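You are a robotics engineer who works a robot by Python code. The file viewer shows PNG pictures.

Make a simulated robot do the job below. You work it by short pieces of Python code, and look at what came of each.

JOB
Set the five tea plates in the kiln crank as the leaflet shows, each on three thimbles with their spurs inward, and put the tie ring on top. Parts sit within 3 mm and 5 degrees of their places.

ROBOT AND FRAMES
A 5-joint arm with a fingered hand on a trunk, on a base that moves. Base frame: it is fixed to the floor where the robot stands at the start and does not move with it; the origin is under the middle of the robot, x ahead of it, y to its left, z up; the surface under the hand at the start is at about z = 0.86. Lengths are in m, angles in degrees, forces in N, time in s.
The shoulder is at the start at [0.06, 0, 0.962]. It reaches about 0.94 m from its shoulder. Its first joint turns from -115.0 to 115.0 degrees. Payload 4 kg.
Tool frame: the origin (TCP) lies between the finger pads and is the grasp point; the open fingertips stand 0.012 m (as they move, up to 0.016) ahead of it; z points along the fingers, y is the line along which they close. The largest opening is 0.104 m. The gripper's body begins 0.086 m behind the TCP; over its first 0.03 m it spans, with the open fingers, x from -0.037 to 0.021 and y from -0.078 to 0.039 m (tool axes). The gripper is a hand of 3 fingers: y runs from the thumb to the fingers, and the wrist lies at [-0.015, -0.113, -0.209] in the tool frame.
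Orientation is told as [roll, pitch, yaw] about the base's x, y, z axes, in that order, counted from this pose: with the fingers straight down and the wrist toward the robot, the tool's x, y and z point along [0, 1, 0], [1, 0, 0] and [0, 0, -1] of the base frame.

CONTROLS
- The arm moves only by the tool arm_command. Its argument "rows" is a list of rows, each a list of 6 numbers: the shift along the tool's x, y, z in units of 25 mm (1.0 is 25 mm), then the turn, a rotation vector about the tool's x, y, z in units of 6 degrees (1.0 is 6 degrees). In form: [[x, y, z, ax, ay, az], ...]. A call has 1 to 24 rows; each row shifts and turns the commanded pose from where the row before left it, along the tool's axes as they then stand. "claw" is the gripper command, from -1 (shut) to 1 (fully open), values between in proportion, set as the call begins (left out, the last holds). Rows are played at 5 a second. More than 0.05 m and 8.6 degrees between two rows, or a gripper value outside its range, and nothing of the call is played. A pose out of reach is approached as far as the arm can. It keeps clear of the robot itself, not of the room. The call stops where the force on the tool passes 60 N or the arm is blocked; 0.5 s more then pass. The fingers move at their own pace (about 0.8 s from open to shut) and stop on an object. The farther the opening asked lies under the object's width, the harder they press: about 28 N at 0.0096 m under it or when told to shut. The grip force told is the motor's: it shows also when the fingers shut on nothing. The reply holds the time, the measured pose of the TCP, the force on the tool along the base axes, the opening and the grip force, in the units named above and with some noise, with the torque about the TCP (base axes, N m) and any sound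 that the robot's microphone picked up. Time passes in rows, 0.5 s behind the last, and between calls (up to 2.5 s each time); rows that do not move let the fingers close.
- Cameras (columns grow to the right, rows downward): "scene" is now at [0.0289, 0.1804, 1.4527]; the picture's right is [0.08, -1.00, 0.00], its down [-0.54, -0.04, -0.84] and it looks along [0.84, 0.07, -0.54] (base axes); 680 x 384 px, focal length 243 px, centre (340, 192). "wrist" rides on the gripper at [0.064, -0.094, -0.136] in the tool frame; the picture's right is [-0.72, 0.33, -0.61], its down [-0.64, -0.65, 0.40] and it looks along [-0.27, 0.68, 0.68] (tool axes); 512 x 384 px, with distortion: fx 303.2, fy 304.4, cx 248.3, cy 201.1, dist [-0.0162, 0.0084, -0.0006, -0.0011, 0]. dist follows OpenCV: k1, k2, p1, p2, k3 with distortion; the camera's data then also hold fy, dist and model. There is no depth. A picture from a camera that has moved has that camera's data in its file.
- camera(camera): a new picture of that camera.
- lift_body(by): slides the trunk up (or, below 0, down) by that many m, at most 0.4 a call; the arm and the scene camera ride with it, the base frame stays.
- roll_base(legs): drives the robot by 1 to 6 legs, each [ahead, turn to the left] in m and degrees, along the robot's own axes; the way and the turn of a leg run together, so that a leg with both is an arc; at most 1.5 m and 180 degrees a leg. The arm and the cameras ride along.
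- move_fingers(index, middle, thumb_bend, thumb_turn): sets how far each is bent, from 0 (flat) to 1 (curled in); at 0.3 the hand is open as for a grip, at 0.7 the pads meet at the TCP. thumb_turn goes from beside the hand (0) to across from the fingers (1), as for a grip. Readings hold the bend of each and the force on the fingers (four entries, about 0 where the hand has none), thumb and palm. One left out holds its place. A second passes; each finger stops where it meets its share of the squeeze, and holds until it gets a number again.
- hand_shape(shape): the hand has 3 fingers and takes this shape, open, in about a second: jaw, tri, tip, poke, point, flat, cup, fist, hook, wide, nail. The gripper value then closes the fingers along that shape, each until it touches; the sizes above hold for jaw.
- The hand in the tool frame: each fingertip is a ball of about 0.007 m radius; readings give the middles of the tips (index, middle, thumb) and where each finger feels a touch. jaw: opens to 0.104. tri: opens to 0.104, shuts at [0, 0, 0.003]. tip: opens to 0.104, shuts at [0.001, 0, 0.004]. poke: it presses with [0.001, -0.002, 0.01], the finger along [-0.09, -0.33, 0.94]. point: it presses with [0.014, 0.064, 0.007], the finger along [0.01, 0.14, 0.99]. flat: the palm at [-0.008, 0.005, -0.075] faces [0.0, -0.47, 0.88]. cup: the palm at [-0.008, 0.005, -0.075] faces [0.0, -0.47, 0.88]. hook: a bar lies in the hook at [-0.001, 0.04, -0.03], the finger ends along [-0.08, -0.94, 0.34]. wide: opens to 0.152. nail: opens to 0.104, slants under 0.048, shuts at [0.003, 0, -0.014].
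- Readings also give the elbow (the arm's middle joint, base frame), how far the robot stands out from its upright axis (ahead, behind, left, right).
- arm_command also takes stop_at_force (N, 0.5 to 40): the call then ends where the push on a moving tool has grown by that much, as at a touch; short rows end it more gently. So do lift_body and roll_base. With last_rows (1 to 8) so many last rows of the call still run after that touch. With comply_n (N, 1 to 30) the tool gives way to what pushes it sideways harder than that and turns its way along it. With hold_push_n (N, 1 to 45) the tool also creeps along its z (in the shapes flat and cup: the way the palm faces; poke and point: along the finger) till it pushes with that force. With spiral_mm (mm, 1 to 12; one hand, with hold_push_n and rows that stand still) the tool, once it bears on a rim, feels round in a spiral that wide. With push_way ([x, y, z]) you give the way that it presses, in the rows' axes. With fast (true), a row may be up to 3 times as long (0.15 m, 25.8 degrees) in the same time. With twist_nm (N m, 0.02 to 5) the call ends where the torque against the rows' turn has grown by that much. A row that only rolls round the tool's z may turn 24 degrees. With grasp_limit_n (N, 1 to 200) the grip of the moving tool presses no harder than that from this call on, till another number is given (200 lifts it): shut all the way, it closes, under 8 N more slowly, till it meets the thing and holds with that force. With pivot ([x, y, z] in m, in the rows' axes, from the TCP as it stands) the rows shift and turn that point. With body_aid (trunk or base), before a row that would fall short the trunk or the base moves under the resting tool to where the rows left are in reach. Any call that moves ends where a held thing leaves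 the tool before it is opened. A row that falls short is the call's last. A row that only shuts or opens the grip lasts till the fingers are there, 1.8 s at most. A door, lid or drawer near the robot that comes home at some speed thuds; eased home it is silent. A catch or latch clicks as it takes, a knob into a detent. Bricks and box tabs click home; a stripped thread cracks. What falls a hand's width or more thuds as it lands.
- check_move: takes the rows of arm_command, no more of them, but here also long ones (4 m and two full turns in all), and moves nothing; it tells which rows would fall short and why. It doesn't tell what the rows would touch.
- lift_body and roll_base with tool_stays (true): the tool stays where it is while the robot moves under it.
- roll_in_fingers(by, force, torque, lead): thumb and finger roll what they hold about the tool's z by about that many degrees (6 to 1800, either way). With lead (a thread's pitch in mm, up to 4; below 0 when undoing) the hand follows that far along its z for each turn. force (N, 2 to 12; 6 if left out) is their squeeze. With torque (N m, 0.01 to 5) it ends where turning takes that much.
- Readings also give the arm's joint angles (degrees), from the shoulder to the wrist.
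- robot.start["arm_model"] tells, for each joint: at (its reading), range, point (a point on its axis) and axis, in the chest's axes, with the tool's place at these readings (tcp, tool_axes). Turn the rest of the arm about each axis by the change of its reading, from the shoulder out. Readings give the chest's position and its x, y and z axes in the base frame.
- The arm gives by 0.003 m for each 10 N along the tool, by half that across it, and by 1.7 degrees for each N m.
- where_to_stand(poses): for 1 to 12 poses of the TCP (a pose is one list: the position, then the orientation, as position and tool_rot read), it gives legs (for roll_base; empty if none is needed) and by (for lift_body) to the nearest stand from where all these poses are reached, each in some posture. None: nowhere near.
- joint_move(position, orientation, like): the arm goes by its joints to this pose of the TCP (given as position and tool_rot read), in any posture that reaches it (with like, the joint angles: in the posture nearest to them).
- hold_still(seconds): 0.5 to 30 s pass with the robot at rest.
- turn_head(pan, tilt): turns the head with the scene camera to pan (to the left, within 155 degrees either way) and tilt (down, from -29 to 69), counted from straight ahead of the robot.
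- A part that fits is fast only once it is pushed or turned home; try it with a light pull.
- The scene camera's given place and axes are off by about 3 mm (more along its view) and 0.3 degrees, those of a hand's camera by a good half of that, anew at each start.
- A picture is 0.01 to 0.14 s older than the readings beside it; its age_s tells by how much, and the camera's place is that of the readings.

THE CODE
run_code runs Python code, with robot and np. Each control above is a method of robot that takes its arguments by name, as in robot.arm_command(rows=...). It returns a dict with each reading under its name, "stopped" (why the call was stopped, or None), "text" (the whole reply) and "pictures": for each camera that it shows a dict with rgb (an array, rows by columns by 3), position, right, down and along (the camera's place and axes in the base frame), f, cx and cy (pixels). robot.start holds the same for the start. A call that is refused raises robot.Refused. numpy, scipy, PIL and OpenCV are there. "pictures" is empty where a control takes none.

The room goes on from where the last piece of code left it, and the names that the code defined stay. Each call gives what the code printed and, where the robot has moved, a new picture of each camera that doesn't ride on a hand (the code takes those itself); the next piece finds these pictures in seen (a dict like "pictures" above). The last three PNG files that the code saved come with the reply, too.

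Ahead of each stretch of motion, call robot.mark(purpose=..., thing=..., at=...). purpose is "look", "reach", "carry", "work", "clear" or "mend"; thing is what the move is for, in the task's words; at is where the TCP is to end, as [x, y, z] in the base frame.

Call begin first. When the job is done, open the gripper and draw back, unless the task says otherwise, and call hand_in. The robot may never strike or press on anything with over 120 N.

Request:
begin()

```text
The code runs in /workdir/runs/start0.
t: 0.0
position: [0.4613, 0.3042, 1.0194]
tool_rot: [0.5, 0.0, 34.7]
wrist_force: [-0.3, -0.3, 0.2]
ft_torque: [0.0, 0.01, -0.01]
finger_gap: 0.1035
grip_force: 0.1
shape: jaw
bend: [0.3, 0.3, 0.3, 0.97]
finger forces: [0.0, 0.1, 0.1, 0.0, 0.1, 0.0]
fingertips: [[0.0063, 0.0579, 0.0025], [-0.0113, 0.0591, 0.0044], [0.0001, -0.0588, 0.0016]]
joint angles: [-35.3, 0.7, 0.0, 107.1, 0.0, 35.3, 0.8]
elbow: [0.0955, 0.0246, 1.3024]
trunk travel left (down, up): [-0.475, 0.515]
robot x, y, heading: [0.0004, 0.0013, -0.1]
stands out: [0.536, 0.286, 0.353, 0.326]
chest position: [0.0001, 0.0007, 0.9618]
chest axes: [[1.0, 0.0, 0.0], [0.0, 1.0, -0.0001], [0.0, 0.0001, 1.0]]
head pan, tilt: [4.7, 32.7]
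at 0 s; pictures: scene
```

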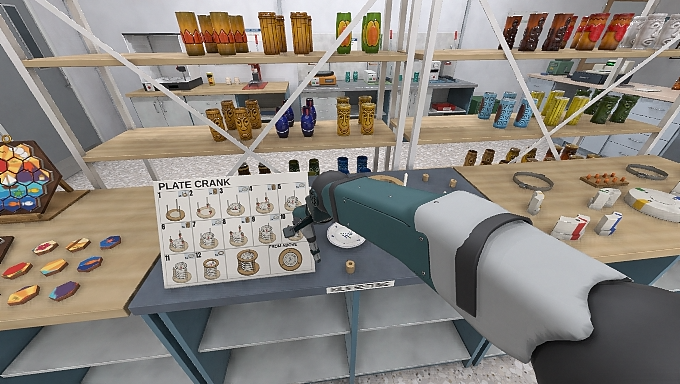

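```python
import numpy as np, cv2
from PIL import Image
s=robot.start
for k,v in s.items():
    if k!='pictures': print(k, v if k!='text' else '')
p=s['pictures']
print(p.keys())
for k,v in p['scene'].items():
    if k!='rgb': print(k,v)
def save(img,name,crop=None,sc=1):
    if crop is not None:
        x0,y0,x1,y1=crop; img=img[y0:y1,x0:x1]
    img=cv2.resize(img,None,fx=sc,fy=sc,interpolation=cv2.INTER_CUBIC)
    Image.fromarray(img).save(name)
save(p['scene']['rgb'],'a.png',(140,160,330,300),6)
w=robot.camera(camera='wrist')
print(w.keys())
for k,v in w['pictures']['wrist'].items():
    if k!='rgb': print(k,v)
save(w['pictures']['wrist']['rgb'],'w.png',None,2)
```

```text
stopped None
text 
t 0.0
position [0.4613, 0.3042, 1.0194]
tool_rot [0.5, 0.0, 34.7]
wrist_force [-0.3, -0.3, 0.2]
ft_torque [0.0, 0.01, -0.01]
finger_gap 0.1035
grip_force 0.1
shape jaw
bend [0.3, 0.3, 0.3, 0.97]
finger forces [0.0, 0.1, 0.1, 0.0, 0.1, 0.0]
fingertips [[0.0063, 0.0579, 0.0025], [-0.0113, 0.0591, 0.0044], [0.0001, -0.0588, 0.0016]]
joint angles [-35.3, 0.7, 0.0, 107.1, 0.0, 35.3, 0.8]
elbow [0.0955, 0.0246, 1.3024]
trunk travel left (down, up) [-0.475, 0.515]
robot x, y, heading [0.0004, 0.0013, -0.1]
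stands out [0.536, 0.286, 0.353, 0.326]
chest position [0.0001, 0.0007, 0.9618]
chest axes [[1.0, 0.0, 0.0], [0.0, 1.0, -0.0001], [0.0, 0.0001, 1.0]]
head pan, tilt [4.7, 32.7]
arm_model {'at': [-35.31, 0.66, 0.0, 107.06, 0.0, 35.28, 0.76], 'range': [[-112.0, 112.0], [-18.0, 155.0], [0.0, 0.0], [2.0, 147.0], [0.0, 0.0], [-115.0, 115.0], [-172.0, 172.0]], 'point': [[0.06, -0.0001, -0.0999], [0.06, -0.0001, 0.0001], [0.061, 0.0005, 0.1019], [0.0937, 0.0237, 0.339], [0.1912, 0.0927, 0.34], [0.3786, 0.2255, 0.2666], [0.413, 0.2499, 0.2107]], 'axis': [[0.0, 0.0001, -1.0], [-0.578, 0.8161, 0.0001], [0.0, 0.0, 0.0], [-0.578, 0.8161, 0.0001], [0.0, 0.0, 0.0], [-0.578, 0.8161, 0.0001], [0.4911, 0.3479, -0.7986]], 'slides': [False, False, False, False, False, False, False], 'tcp': [0.4624, 0.3039, 0.0575], 'tool_axes': [[-0.5693, 0.8221, 0.0081], [0.8221, 0.5693, 0.0], [-0.0046, 0.0066, -1.0]]}
dict_keys(['scene', 'wrist'])
position [0.0289 0.1804 1.4527]
right [ 8.240e-02 -9.966e-01  1.000e-04]
down [-0.5387 -0.0447 -0.8413]
along [ 0.8385  0.0693 -0.5405]
f 243.0
cx 340.0
cy 192.0
age_s 0.053
dict_keys(['stopped', 'text', 'taken', 'pictures'])
position [0.3488 0.3018 1.1549]
right [ 0.6803 -0.4089  0.6082]
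down [-0.174  -0.8963 -0.4078]
along [ 0.7119  0.1716 -0.681 ]
f 303.2
cx 248.3
cy 201.1
fy 304.4
dist [-0.0162  0.0084 -0.0006 -0.0011  0.    ]
model radial
age_s 0.022
at 0 s; pictures: a.png, w.png
```

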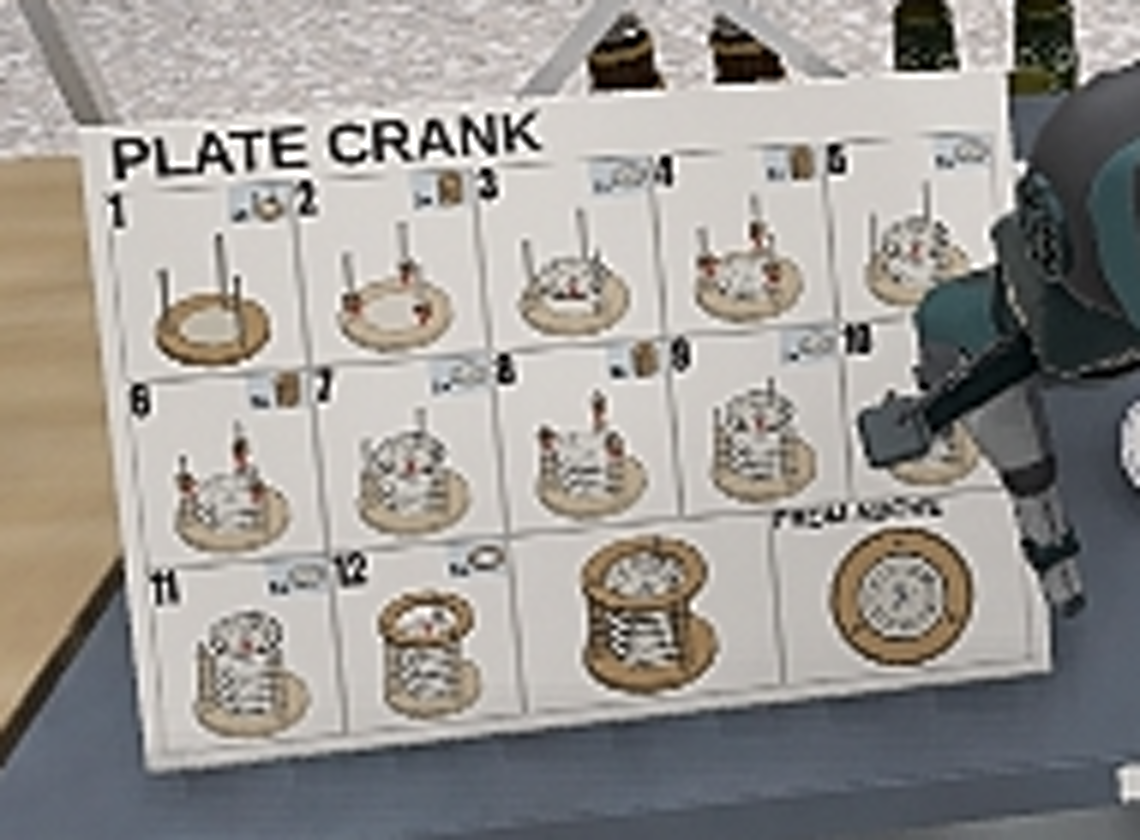

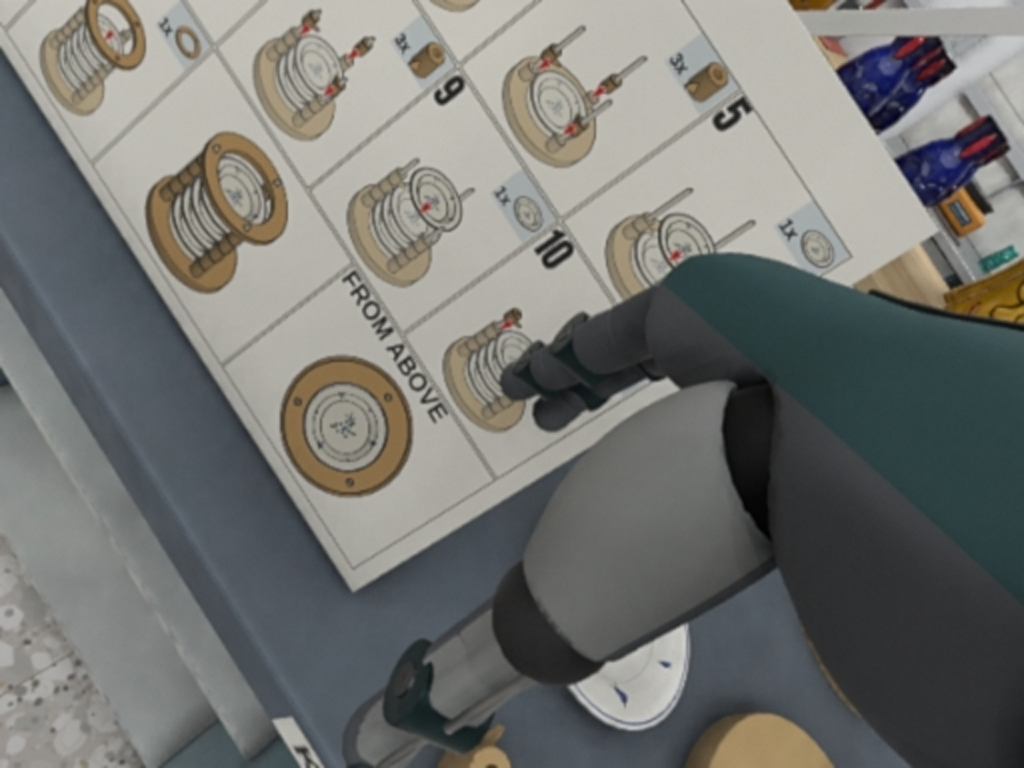

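```python
def shot(cam,n=1):
    ims=[]
    for i in range(n):
        r=robot.camera(camera=cam)['pictures'][cam]; ims.append(r['rgb'].astype(np.float32))
    r=dict(r); r['rgb']=np.clip(np.mean(ims,0),0,255).astype(np.uint8); return r
S0=shot('scene',4); W0=shot('wrist',4)
save(S0['rgb'],'a.png',(290,150,520,310),5)
def proj(c,P):
    P=np.atleast_2d(np.array(P,float)); d=P-np.array(c['position'])
    x=d@np.array(c['right']); y=d@np.array(c['down']); z=d@np.array(c['along'])
    x=x/z;y=y/z
    if 'dist' in c:
        k1,k2,p1,p2,k3=c['dist']; r2=x*x+y*y; g=1+k1*r2+k2*r2*r2+k3*r2**3
        x,y=x*g+2*p1*x*y+p2*(r2+2*x*x), y*g+p1*(r2+2*y*y)+2*p2*x*y
    return np.stack([c['cx']+c['f']*x,c['cy']+c.get('fy',c['f'])*y],1)
def ray(c,u,v):
    x=(u-c['cx'])/c['f']; y=(v-c['cy'])/c.get('fy',c['f'])
    if 'dist' in c:
        k1,k2,p1,p2,k3=c['dist']; x0,y0=x,y
        for i in range(8):
            r2=x*x+y*y; g=1+k1*r2+k2*r2*r2
            x,y=(x0-(2*p1*x*y+p2*(r2+2*x*x)))/g,(y0-(p1*(r2+2*y*y)+2*p2*x*y))/g
    d=np.array(c['along'])+x*np.array(c['right'])+y*np.array(c['down']); return d/np.linalg.norm(d)
def onz(c,u,v,z):
    d=ray(c,u,v); p=np.array(c['position']); return p+d*(z-p[2])/d[2]
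for uv in [(350,268),(345,235),(425,178),(453,184),(128,310),(327,292),(165,288),(314,272)]:
    print(uv,onz(S0,*uv,0.86).round(3))
im=W0['rgb']; M=cv2.getRotationMatrix2D((220,130),52,1); 
M2=M*3; M2[:,2]+=np.array([0,100])
out=cv2.warpAffine(im,M2,(1400,1100),flags=cv2.INTER_CUBIC)
Image.fromarray(out).save('w.png')
```

```text
(350, 268) [0.526 0.191 0.86 ]
(345, 235) [0.669 0.216 0.86 ]
(425, 178) [ 1.111 -0.153  0.86 ]
(453, 184) [ 1.063 -0.273  0.86 ]
(128, 310) [0.344 0.753 0.86 ]
(327, 292) [0.438 0.25  0.86 ]
(165, 288) [0.413 0.703 0.86 ]
(314, 272) [0.502 0.297 0.86 ]
at 0 s; pictures: a.png, w.png
```

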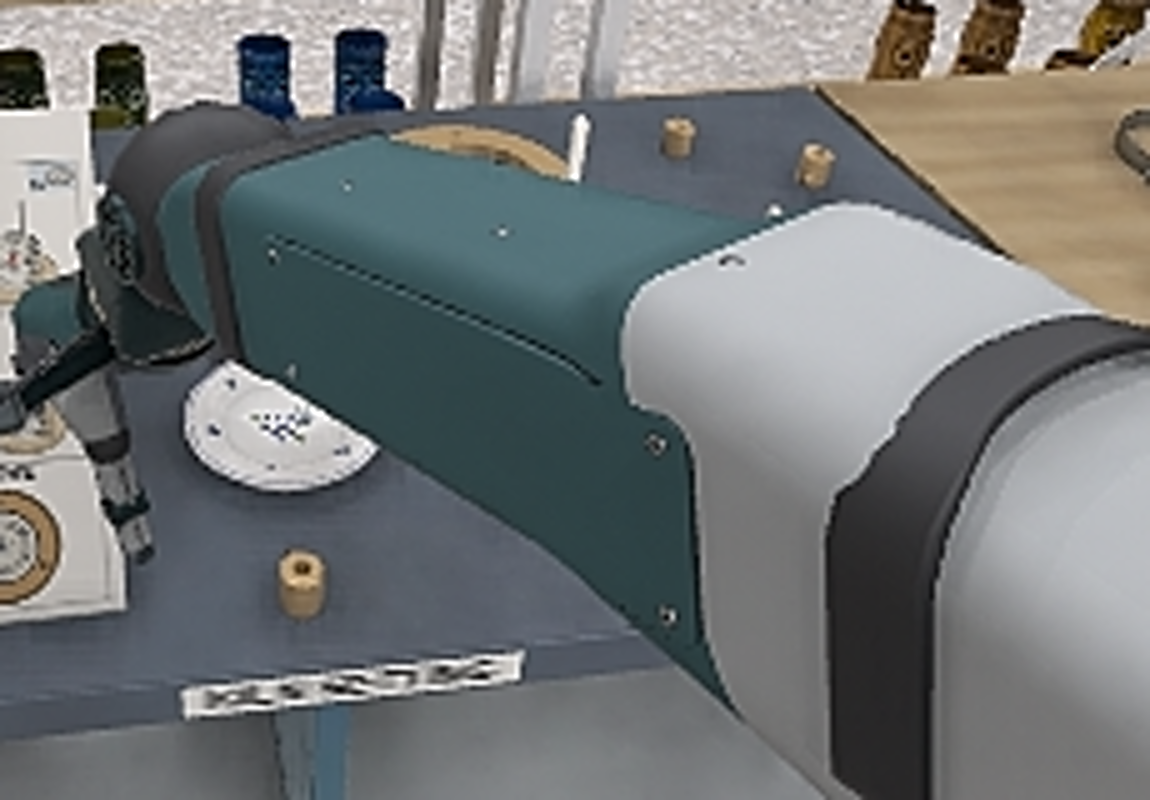

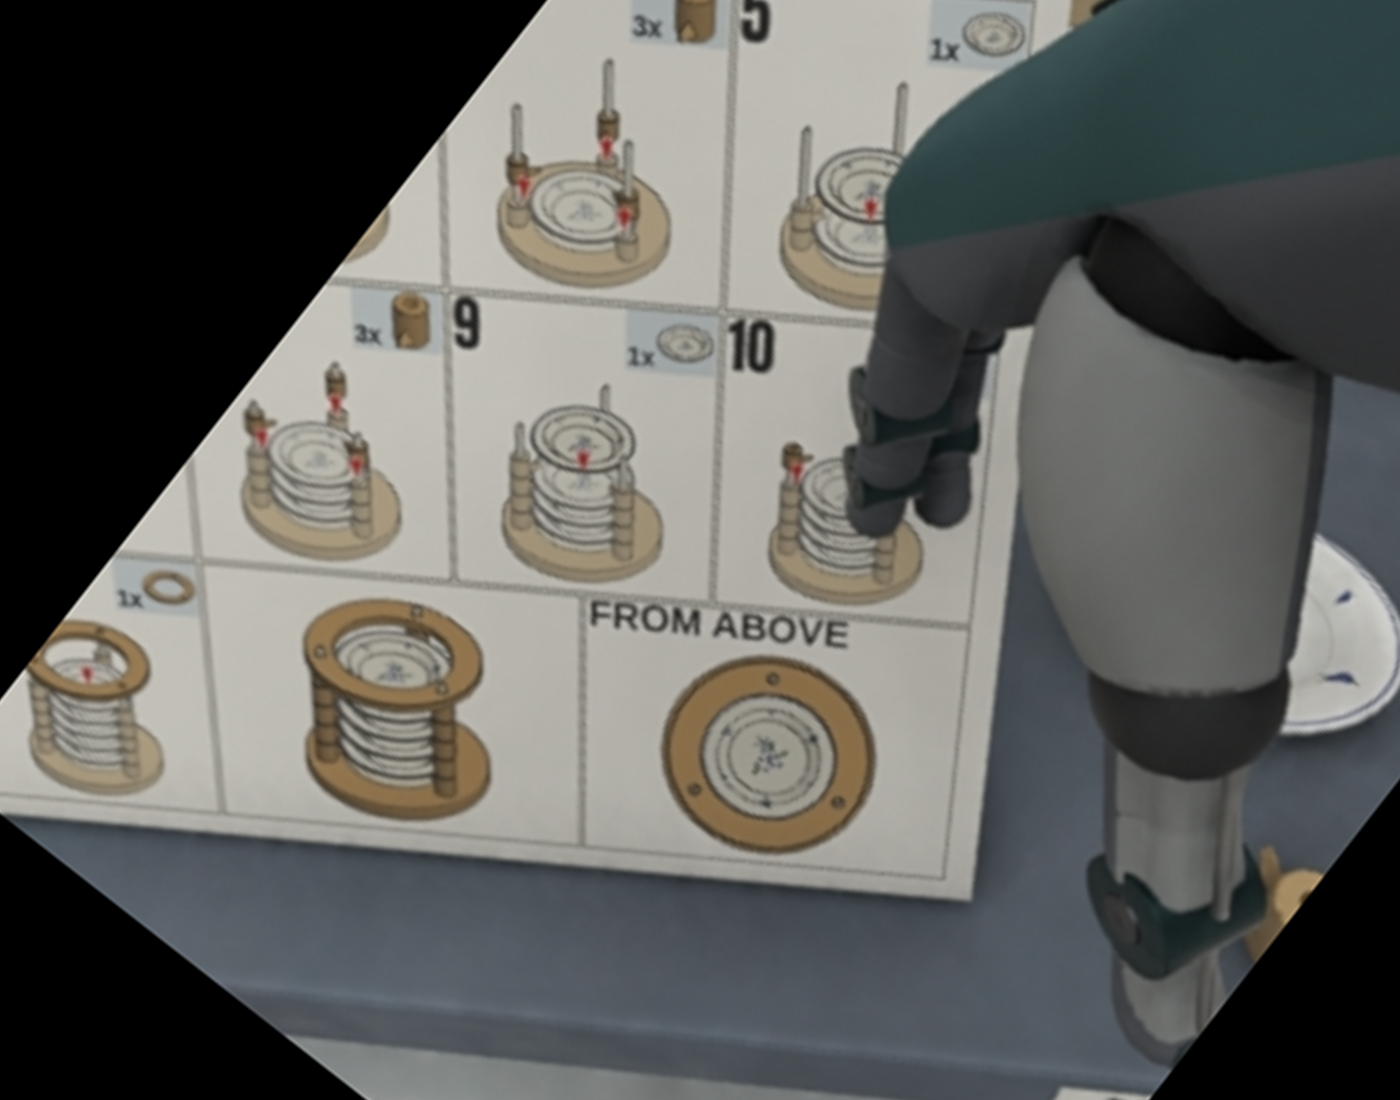

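```python
from scipy.spatial.transform import Rotation as Rot
from scipy.optimize import least_squares
AM=robot.start['arm_model']
JI=[0,1,3,5,6]
A_at=np.array(AM['at'])[JI]; A_pt=np.array(AM['point'])[JI]; A_ax=np.array(AM['axis'])[JI]; A_ax/=np.linalg.norm(A_ax,axis=1)[:,None]
A_rng=np.array(AM['range'])[JI]
A_tcp=np.array(AM['tcp']); A_R=Rot.from_matrix(np.array(AM['tool_axes']).T).as_matrix()
R0=np.array([[0,1,0],[1,0,0],[0,0,-1.]]).T
def rpy2R(rpy): return Rot.from_euler('xyz',rpy,degrees=True).as_matrix()@R0
def R2rpy(R): return Rot.from_matrix(R@R0.T).as_euler('xyz',degrees=True)
def Rz(a): return Rot.from_euler('z',a,degrees=True).as_matrix()
def fk_chest(q,pts=False):
    R=np.eye(3); t=np.zeros(3); P=[]
    for i in range(5):
        P.append(R@A_pt[i]+t)
        Ri=Rot.from_rotvec(A_ax[i]*np.radians(q[i]-A_at[i])).as_matrix()
        t=R@(A_pt[i]-Ri@A_pt[i])+t; R=R@Ri
    if pts: return R@A_tcp+t,R@A_R,P
    return R@A_tcp+t,R@A_R
ST={}
def upd(r):
    ST['r']=r; ST['p']=np.array(r['position']); ST['R']=rpy2R(r['tool_rot'])
    ST['q']=np.array(r['joint angles'])[JI]; ST['cp']=np.array(r['chest position']); ST['cR']=Rot.from_matrix(np.array(r['chest axes']).T).as_matrix()
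    return r
upd(robot.start)
def fk(q,cp=None,cR=None):
    cp=ST['cp'] if cp is None else cp; cR=ST['cR'] if cR is None else cR
    p,R=fk_chest(q); return cp+cR@p,cR@R
print(fk(ST['q'])[0],R2rpy(fk(ST['q'])[1]),ST['p'])
print('roll axis in tool',A_R.T@A_ax[4],'wrist',A_R.T@(A_pt[3]-A_tcp),A_R.T@(A_pt[4]-A_tcp))
def ik(p,u=(0,0,1.),w=(0,0,-1.),q0=None,off=(0,0,0),cp=None,cR=None):
    # tool point off at p, tool direction u along world w
    q0=ST['q'] if q0 is None else q0
    u=np.array(u,float);w=np.array(w,float);off=np.array(off,float)
    def f(q):
        P,R=fk(q,cp,cR); return np.r_[(P+R@off-p)*1000,(R@u-w)*200]
    s=least_squares(f,np.clip(q0,A_rng[:,0]+.01,A_rng[:,1]-.01),bounds=(A_rng[:,0],A_rng[:,1]))
    return s.x,np.linalg.norm(s.fun)
def rows_from(poses,p,R):
    rows=[]
    for P,Q in poses:
        rows.append(list(R.T@(P-p)/0.025)+list(np.degrees(Rot.from_matrix(R.T@Q).as_rotvec())/6)); p,R=P,Q
    return [[float(x) for x in r] for r in rows]
for tgt in [(0.55,0.15,1.15),(0.55,-0.1,1.15),(0.45,-0.33,1.15)]:
    q,e=ik(np.array(tgt)); print(q.round(1),e,R2rpy(fk(q)[1]).round(1))
print(robot.check_move(rows=rows_from([fk(ik(np.array((0.55,0.1,1.17)))[0])],ST['p'],ST['R'])))
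```

```text
[0.46235824 0.30442761 1.01856171] [ 0.48075894  0.10421241 34.66046327] [0.4613 0.3042 1.0194]
roll axis in tool [-2.11946703e-05  6.01824598e-01  7.98628294e-01] wrist [-0.01505726 -0.11353043 -0.20922698] [-0.01503318 -0.07135755 -0.15332548]
[-15.3   1.6  84.9  56.5  -0. ] 1.2165616815607634e-12 [-0.   0.  15.3]
[13.3 -0.5 87.2 56.3 -0. ] 2.410137992051581e-13 [  0.    0.  -13.3]
[42.   1.4 85.1 56.5 -0. ] 2.4096396957010125e-13 [  0.   0. -42.]
{'stopped': None, 'text': 'every row is in reach\nfingertips at the last pose, as now bent (base frame): [[0.607, 0.116, 1.167], [0.611, 0.099, 1.166], [0.493, 0.09, 1.168]]', 'every row is in reach': '', 'fingertips at the last pose, as now bent (base frame)': [[0.607, 0.116, 1.167], [0.611, 0.099, 1.166], [0.493, 0.09, 1.168]], 'pictures': {}}
at 0 s; pictures: scene
```

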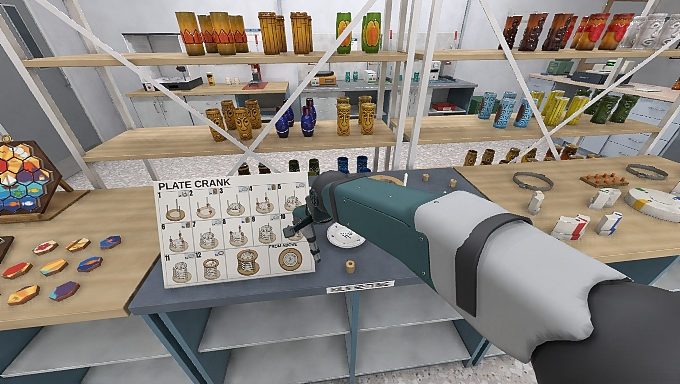

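```python
from scipy.interpolate import PchipInterpolator
ST['cmd']=(ST['p'].copy(),ST['R'].copy())
def brief(r):
    print('t',r.get('t'),'p',r['position'],'rot',r['tool_rot'],'F',r['wrist_force'],'gap',r['finger_gap'],'grip',r['grip_force'],'stop',r['stopped'])
def jpath(qs,step=0.035,astep=7.0,ease=True):
    # smooth path through joint waypoints (first = start) -> list of poses
    qs=np.array(qs); d=[0]
    for a,b in zip(qs[:-1],qs[1:]):
        pa,Ra=fk(a);pb,Rb=fk(b)
        d.append(d[-1]+max(np.linalg.norm(pb-pa)/step,np.degrees(Rot.from_matrix(Ra.T@Rb).magnitude())/astep,1e-3))
    f=PchipInterpolator(d,qs,axis=0)
    ss=np.linspace(0,d[-1],200); PP=[fk(f(s)) for s in ss]
    c=np.r_[0,np.cumsum([max(np.linalg.norm(b[0]-a[0])/step,np.degrees(Rot.from_matrix(a[1].T@b[1]).magnitude())/astep) for a,b in zip(PP[:-1],PP[1:])])]
    n=int(np.ceil(c[-1]))+(1 if ease and c[-1]>2 else 0); n=max(n,1)
    if ease and n>=4:
        wts=np.ones(n); wts[0]=wts[-1]=0.5
    else: wts=np.ones(n)
    tt=np.cumsum(wts)/wts.sum()*c[-1]
    return [fk(f(np.interp(t,c,ss))) for t in tt]
def play(poses,quiet=False,**kw):
    r=None
    for i in range(0,len(poses),24):
        ch=poses[i:i+24]
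        r=upd(robot.arm_command(rows=rows_from(ch,*ST['cmd']),**kw))
        if r['stopped']:
            ST['cmd']=(ST['p'].copy(),ST['R'].copy()); break
        ST['cmd']=ch[-1]
    if not quiet: brief(r)
    return r
robot.mark(purpose='look',thing='kiln crank, plates and thimbles hidden by the arm',at=[0.45,-0.28,1.13])
q1,_=ik(np.array((0.52,0.18,1.11))); q2,_=ik(np.array((0.53,-0.03,1.13)))
r=play(jpath([ST['q'],q1,q2]))
print(r['text']); print(r['pictures'].keys())
W1=shot('wrist',3); save(W1['rgb'],'w1.png',None,2)
S1=shot('scene',4)
q3,_=ik(np.array((0.45,-0.28,1.13)))
r=play(jpath([q2,q3]))
W2=shot('wrist',3); save(W2['rgb'],'w2.png',None,2)
S2=shot('scene',4); save(S2['rgb'],'a.png',(290,150,520,310),5)
```

```text
t 2.9 p [0.5301, -0.0299, 1.1295] rot [-0.1, 0.1, -5.4] F [0.0, -0.2, 0.9] gap 0.1035 grip 0.0 stop None
t: 2.9
position: [0.5301, -0.0299, 1.1295]
tool_rot: [-0.1, 0.1, -5.4]
wrist_force: [0.0, -0.2, 0.9]
ft_torque: [-0.01, -0.03, -0.04]
finger_gap: 0.1035
grip_force: 0.0
shape: jaw
bend: [0.3, 0.3, 0.3, 0.97]
finger forces: [0.1, 0.1, 0.0, 0.0, 0.0, 0.0]
fingertips: [[0.0063, 0.0579, 0.0025], [-0.0113, 0.0591, 0.0044], [0.0001, -0.0588, 0.0016]]
joint angles: [5.5, -5.7, 0.0, 95.9, 0.0, 52.9, -0.1]
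elbow: [0.0635, 0.001, 1.3069]
joints allow a turn about the tool's z of: [0.0, 0.0]
trunk travel left (down, up): [-0.475, 0.515]
robot x, y, heading: [0.0004, 0.0013, -0.1]
stands out: [0.606, 0.286, 0.326, 0.326]
chest position: [0.0002, 0.0006, 0.9618]
chest axes: [[1.0, 0.0, -0.0001], [0.0, 1.0, 0.0], [0.0001, 0.0, 1.0]]
head pan, tilt: [4.7, 32.7]
dict_keys([])
t 5.2 p [0.4518, -0.2806, 1.1305] rot [0.2, 0.0, -37.3] F [-0.4, -0.3, -0.1] gap 0.1035 grip 0.1 stop None
at 5 s; pictures: scene, w1.png, w2.png, a.png
```

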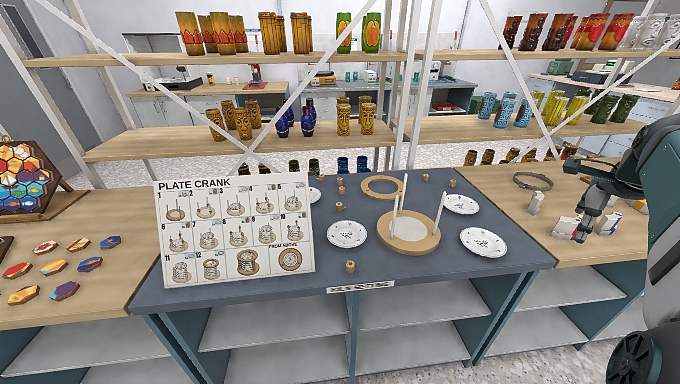

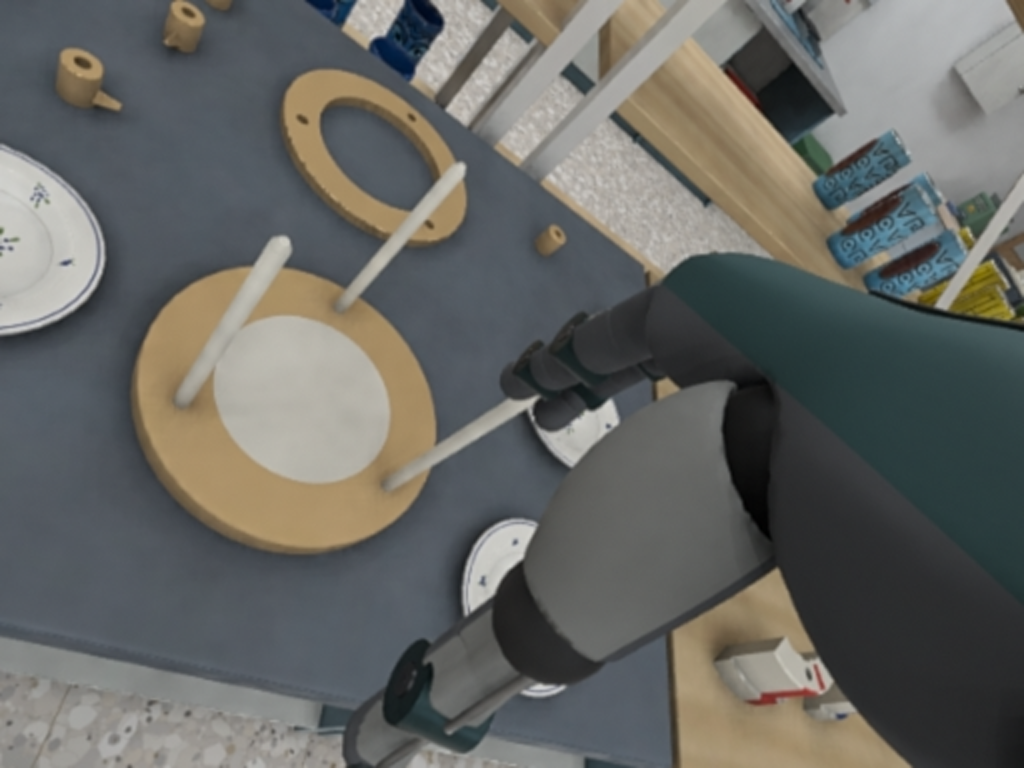

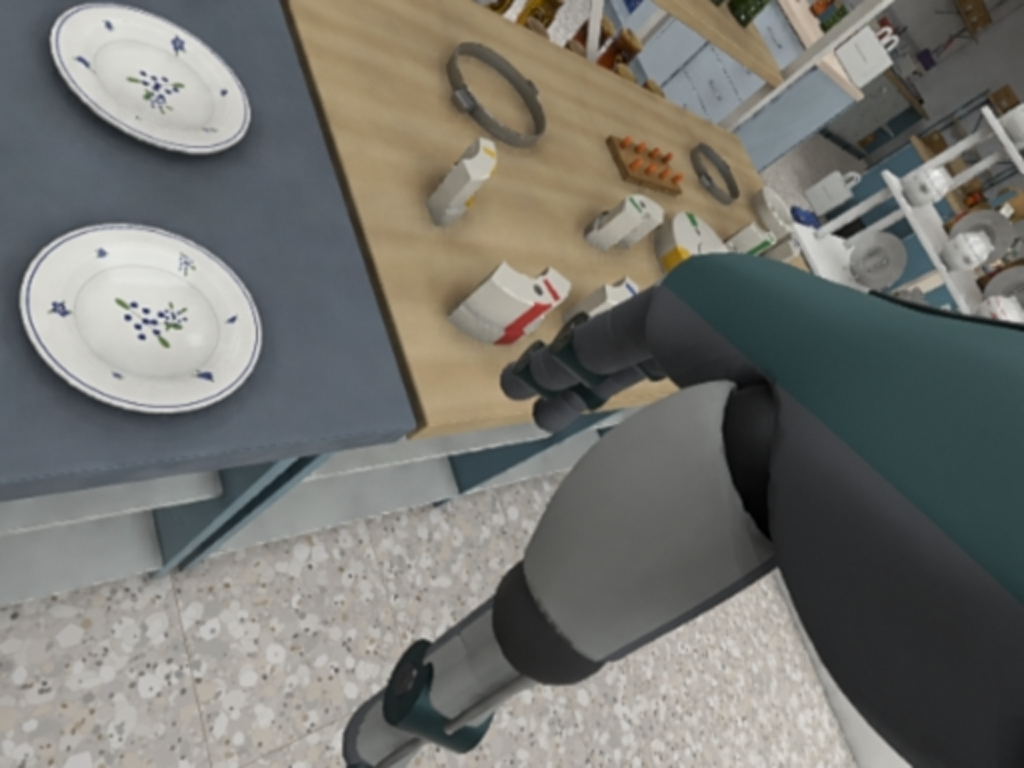

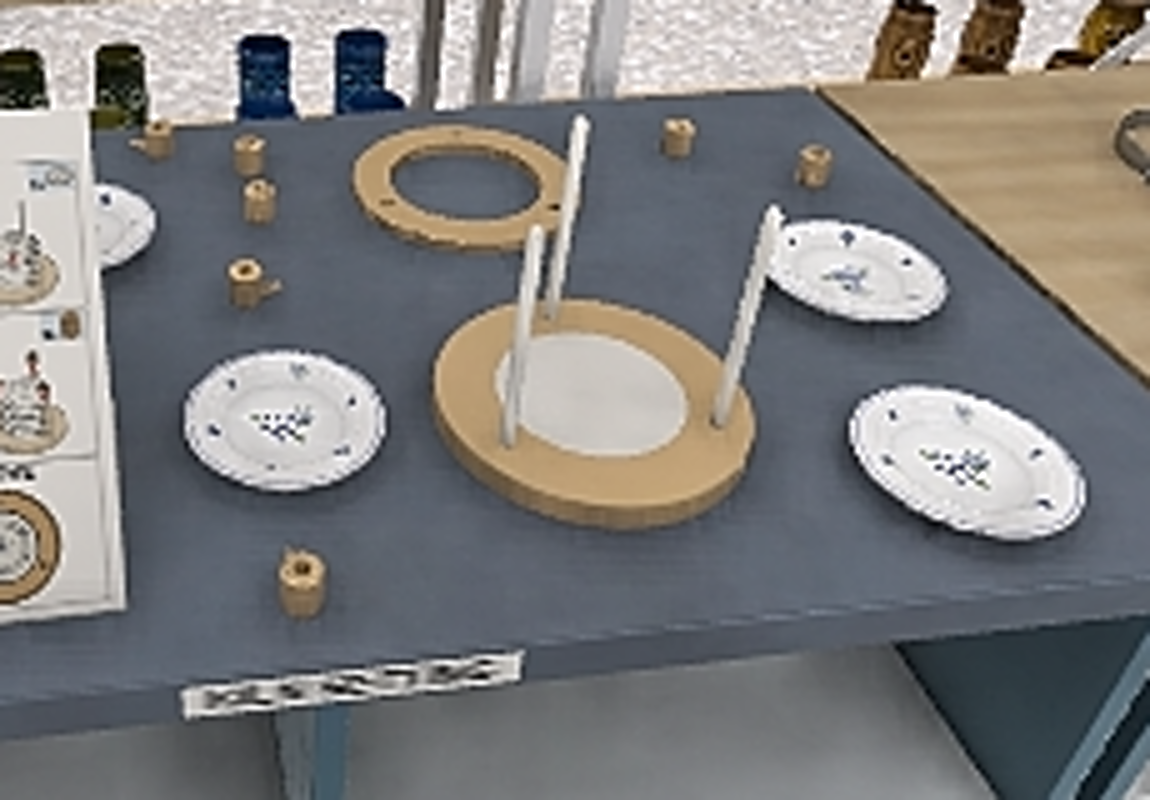

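```python
def tri(obs):
    A=np.zeros((3,3));b=np.zeros(3)
    for c,u,v in obs:
        d=ray(c,u,v);M=np.eye(3)-np.outer(d,d);A+=M;b+=M@np.array(c['position'])
    P=np.linalg.solve(A,b)
    return P,[ (proj(c,P)[0]-[u,v]).round(1).tolist() for c,u,v in obs]
def s2(x,y): return (S2,290+(x+.5)/5-.5,150+(y+.5)/5-.5)
def w_(c,x,y,sc=2,o=(0,0)): return (c,o[0]+(x+.5)/sc-.5,o[1]+(y+.5)/sc-.5)
for n,a,b in [('rodA top',s2(536,227),w_(W1,284,240)),('rodA bot',s2(508,443),w_(W1,183,402)),('rodB top',s2(583,117),w_(W1,462,165)),('rodB bot',s2(552,315),w_(W1,342,306)),('rodC bot',s2(718,423),w_(W1,392,484)),
  ('th1 top',s2(245,270),w_(W1,82,62)),('th2 top',s2(260,187),w_(W1,187,13)),('th far',s2(681,124),w_(W1,556,234)),('ring h1',s2(388,203),w_(W1,302,119)),('ring h2',s2(458,134),w_(W1,411,117)),('ring h3',s2(553,207),w_(W1,429,224)),
  ('plate flower',s2(965,411),w_(W2,186,264)),('plate c',s2(958,465),w_(W2,152,320)),('plate2 flower',s2(848,237),w_(W2,178,45)),('corner',(S2,558,261),w_(W2,420,425))]:
    P,e=tri([a,b]); print(n,P.round(4),e)
for n,uv in [('FL',(128,307)),('FR',(558,261)),('BR',(453.5,167.5)),('back',(320,175.5))]:
    print(n,onz(S2,*uv,0.86).round(3))
for n,a in [('t0',s2(302,568)),('t1',s2(245,270)),('t2',s2(260,187)),('t3',s2(250,143)),('t4',s2(160,127)),('t5',s2(681,124)),('t6',s2(817,152))]:
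    print(n,onz(*a,0.888).round(3))
save(S2['rgb'],'a.png',(0,0,680,384),2)
```

```text
rodA top [0.6385 0.0637 1.0591] [[-0.3, -0.3], [0.2, 1.4]]
rodA bot [0.6385 0.0616 0.8874] [[-0.5, -0.3], [0.8, 1.5]]
rodB top [0.7658 0.0191 1.0672] [[-0.2, -0.5], [-0.4, 1.5]]
rodB bot [0.7834 0.0156 0.8872] [[-0.6, -0.5], [0.6, 1.8]]
rodC bot [ 0.6802 -0.088   0.8769] [[-0.2, -0.0], [0.3, 0.2]]
th1 top [0.8048 0.251  0.9007] [[-0.2, -0.5], [-0.0, 1.9]]
th2 top [0.9181 0.2473 0.9067] [[-0.1, -0.2], [-0.1, 0.8]]
th far [ 0.9898 -0.1132  0.9464] [[-0.5, -0.4], [0.2, 1.3]]
ring h1 [0.929  0.1373 0.8911] [[-0.2, -0.6], [-0.3, 1.6]]
ring h2 [1.045  0.0703 0.8978] [[-0.1, -0.4], [-0.4, 1.0]]
ring h3 [ 0.9477 -0.0072  0.8817] [[-0.3, -0.4], [0.1, 1.2]]
plate flower [ 0.7038 -0.2593  0.8817] [[-0.4, -0.5], [0.7, 1.4]]
plate c [ 0.6614 -0.2419  0.8697] [[-0.4, -0.4], [0.7, 1.1]]
plate2 flower [ 0.9141 -0.2472  0.8865] [[-0.1, -0.5], [0.1, 1.5]]
corner [ 0.6115 -0.4571  0.8562] [[-1.4, -0.4], [1.7, 1.0]]
FL [0.352 0.76  0.86 ]
FR [ 0.607 -0.457  0.86 ]
BR [ 1.241 -0.329  0.86 ]
back [1.094 0.37  0.86 ]
t0 [0.52  0.191 0.888]
t1 [0.819 0.251 0.888]
t2 [0.947 0.249 0.888]
t3 [1.025 0.265 0.888]
t4 [1.049 0.354 0.888]
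t5 [ 1.097 -0.149  0.888]
t6 [ 1.052 -0.263  0.888]
at 5 s; pictures: a.png
```

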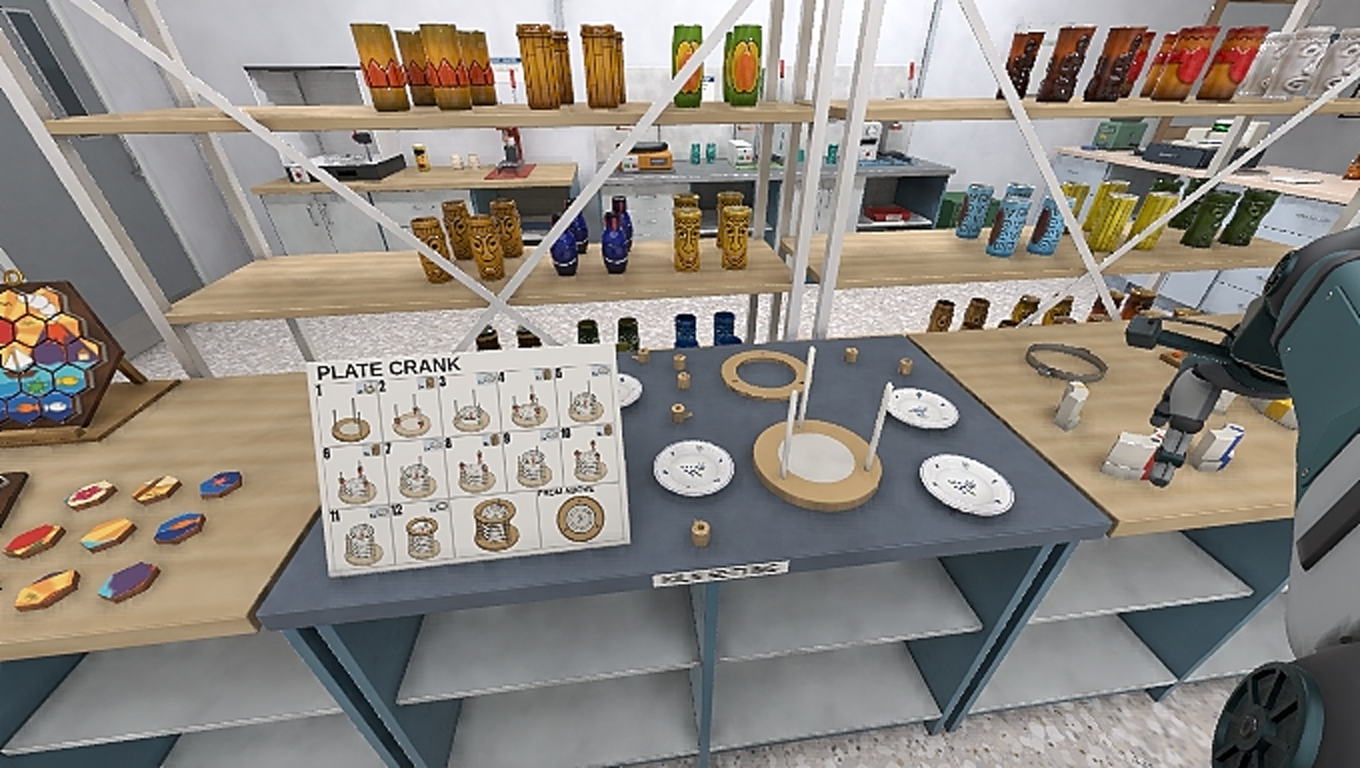

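```python
robot.mark(purpose='look',thing='thimbles and plate behind the leaflet',at=[0.452,-0.28,1.48])
r=upd(robot.lift_body(by=0.35)); 
r=upd(robot.turn_head(pan=12,tilt=58)); print(r['text'])
ST['cmd']=(ST['p'].copy(),ST['R'].copy())
S3=shot('scene',6); print({k:v for k,v in S3.items() if k!='rgb'})
save(S3['rgb'],'a.png',(0,0,680,384),2)
save(S3['rgb'],'b.png',(220,80,520,240),5)
```

```text
t: 11.2
position: [0.4507, -0.2796, 1.4798]
tool_rot: [0.1, 0.0, -37.3]
wrist_force: [1.0, 0.5, -0.3]
ft_torque: [-0.01, 0.0, 0.0]
finger_gap: 0.1035
grip_force: 0.0
shape: jaw
bend: [0.3, 0.3, 0.3, 0.97]
finger forces: [0.0, 0.0, 0.0, 0.1, 0.1, 0.0]
fingertips: [[0.0063, 0.0579, 0.0025], [-0.0113, 0.0591, 0.0044], [0.0001, -0.0588, 0.0016]]
joint angles: [37.4, -3.9, 0.0, 93.7, 0.0, 53.3, 0.0]
elbow: [0.069, -0.0093, 1.6537]
trunk travel left (down, up): [-0.825, 0.165]
robot x, y, heading: [0.0004, 0.0013, -0.1]
stands out: [0.513, 0.286, 0.326, 0.342]
chest position: [0.0003, 0.0002, 1.3102]
chest axes: [[1.0, 0.0, 0.0], [0.0, 1.0, 0.0], [0.0, 0.0, 1.0]]
head pan, tilt: [12.0, 57.9]
{'position': array([0.0075, 0.1872, 1.7652]), 'right': array([ 0.2071, -0.9783,  0.    ]), 'down': array([-0.8289, -0.1755, -0.5311]), 'along': array([ 0.5196,  0.11  , -0.8473]), 'f': 243.0, 'cx': 340.0, 'cy': 192.0, 'age_s': 0.038}
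at 11 s; pictures: scene, a.png, b.png
```

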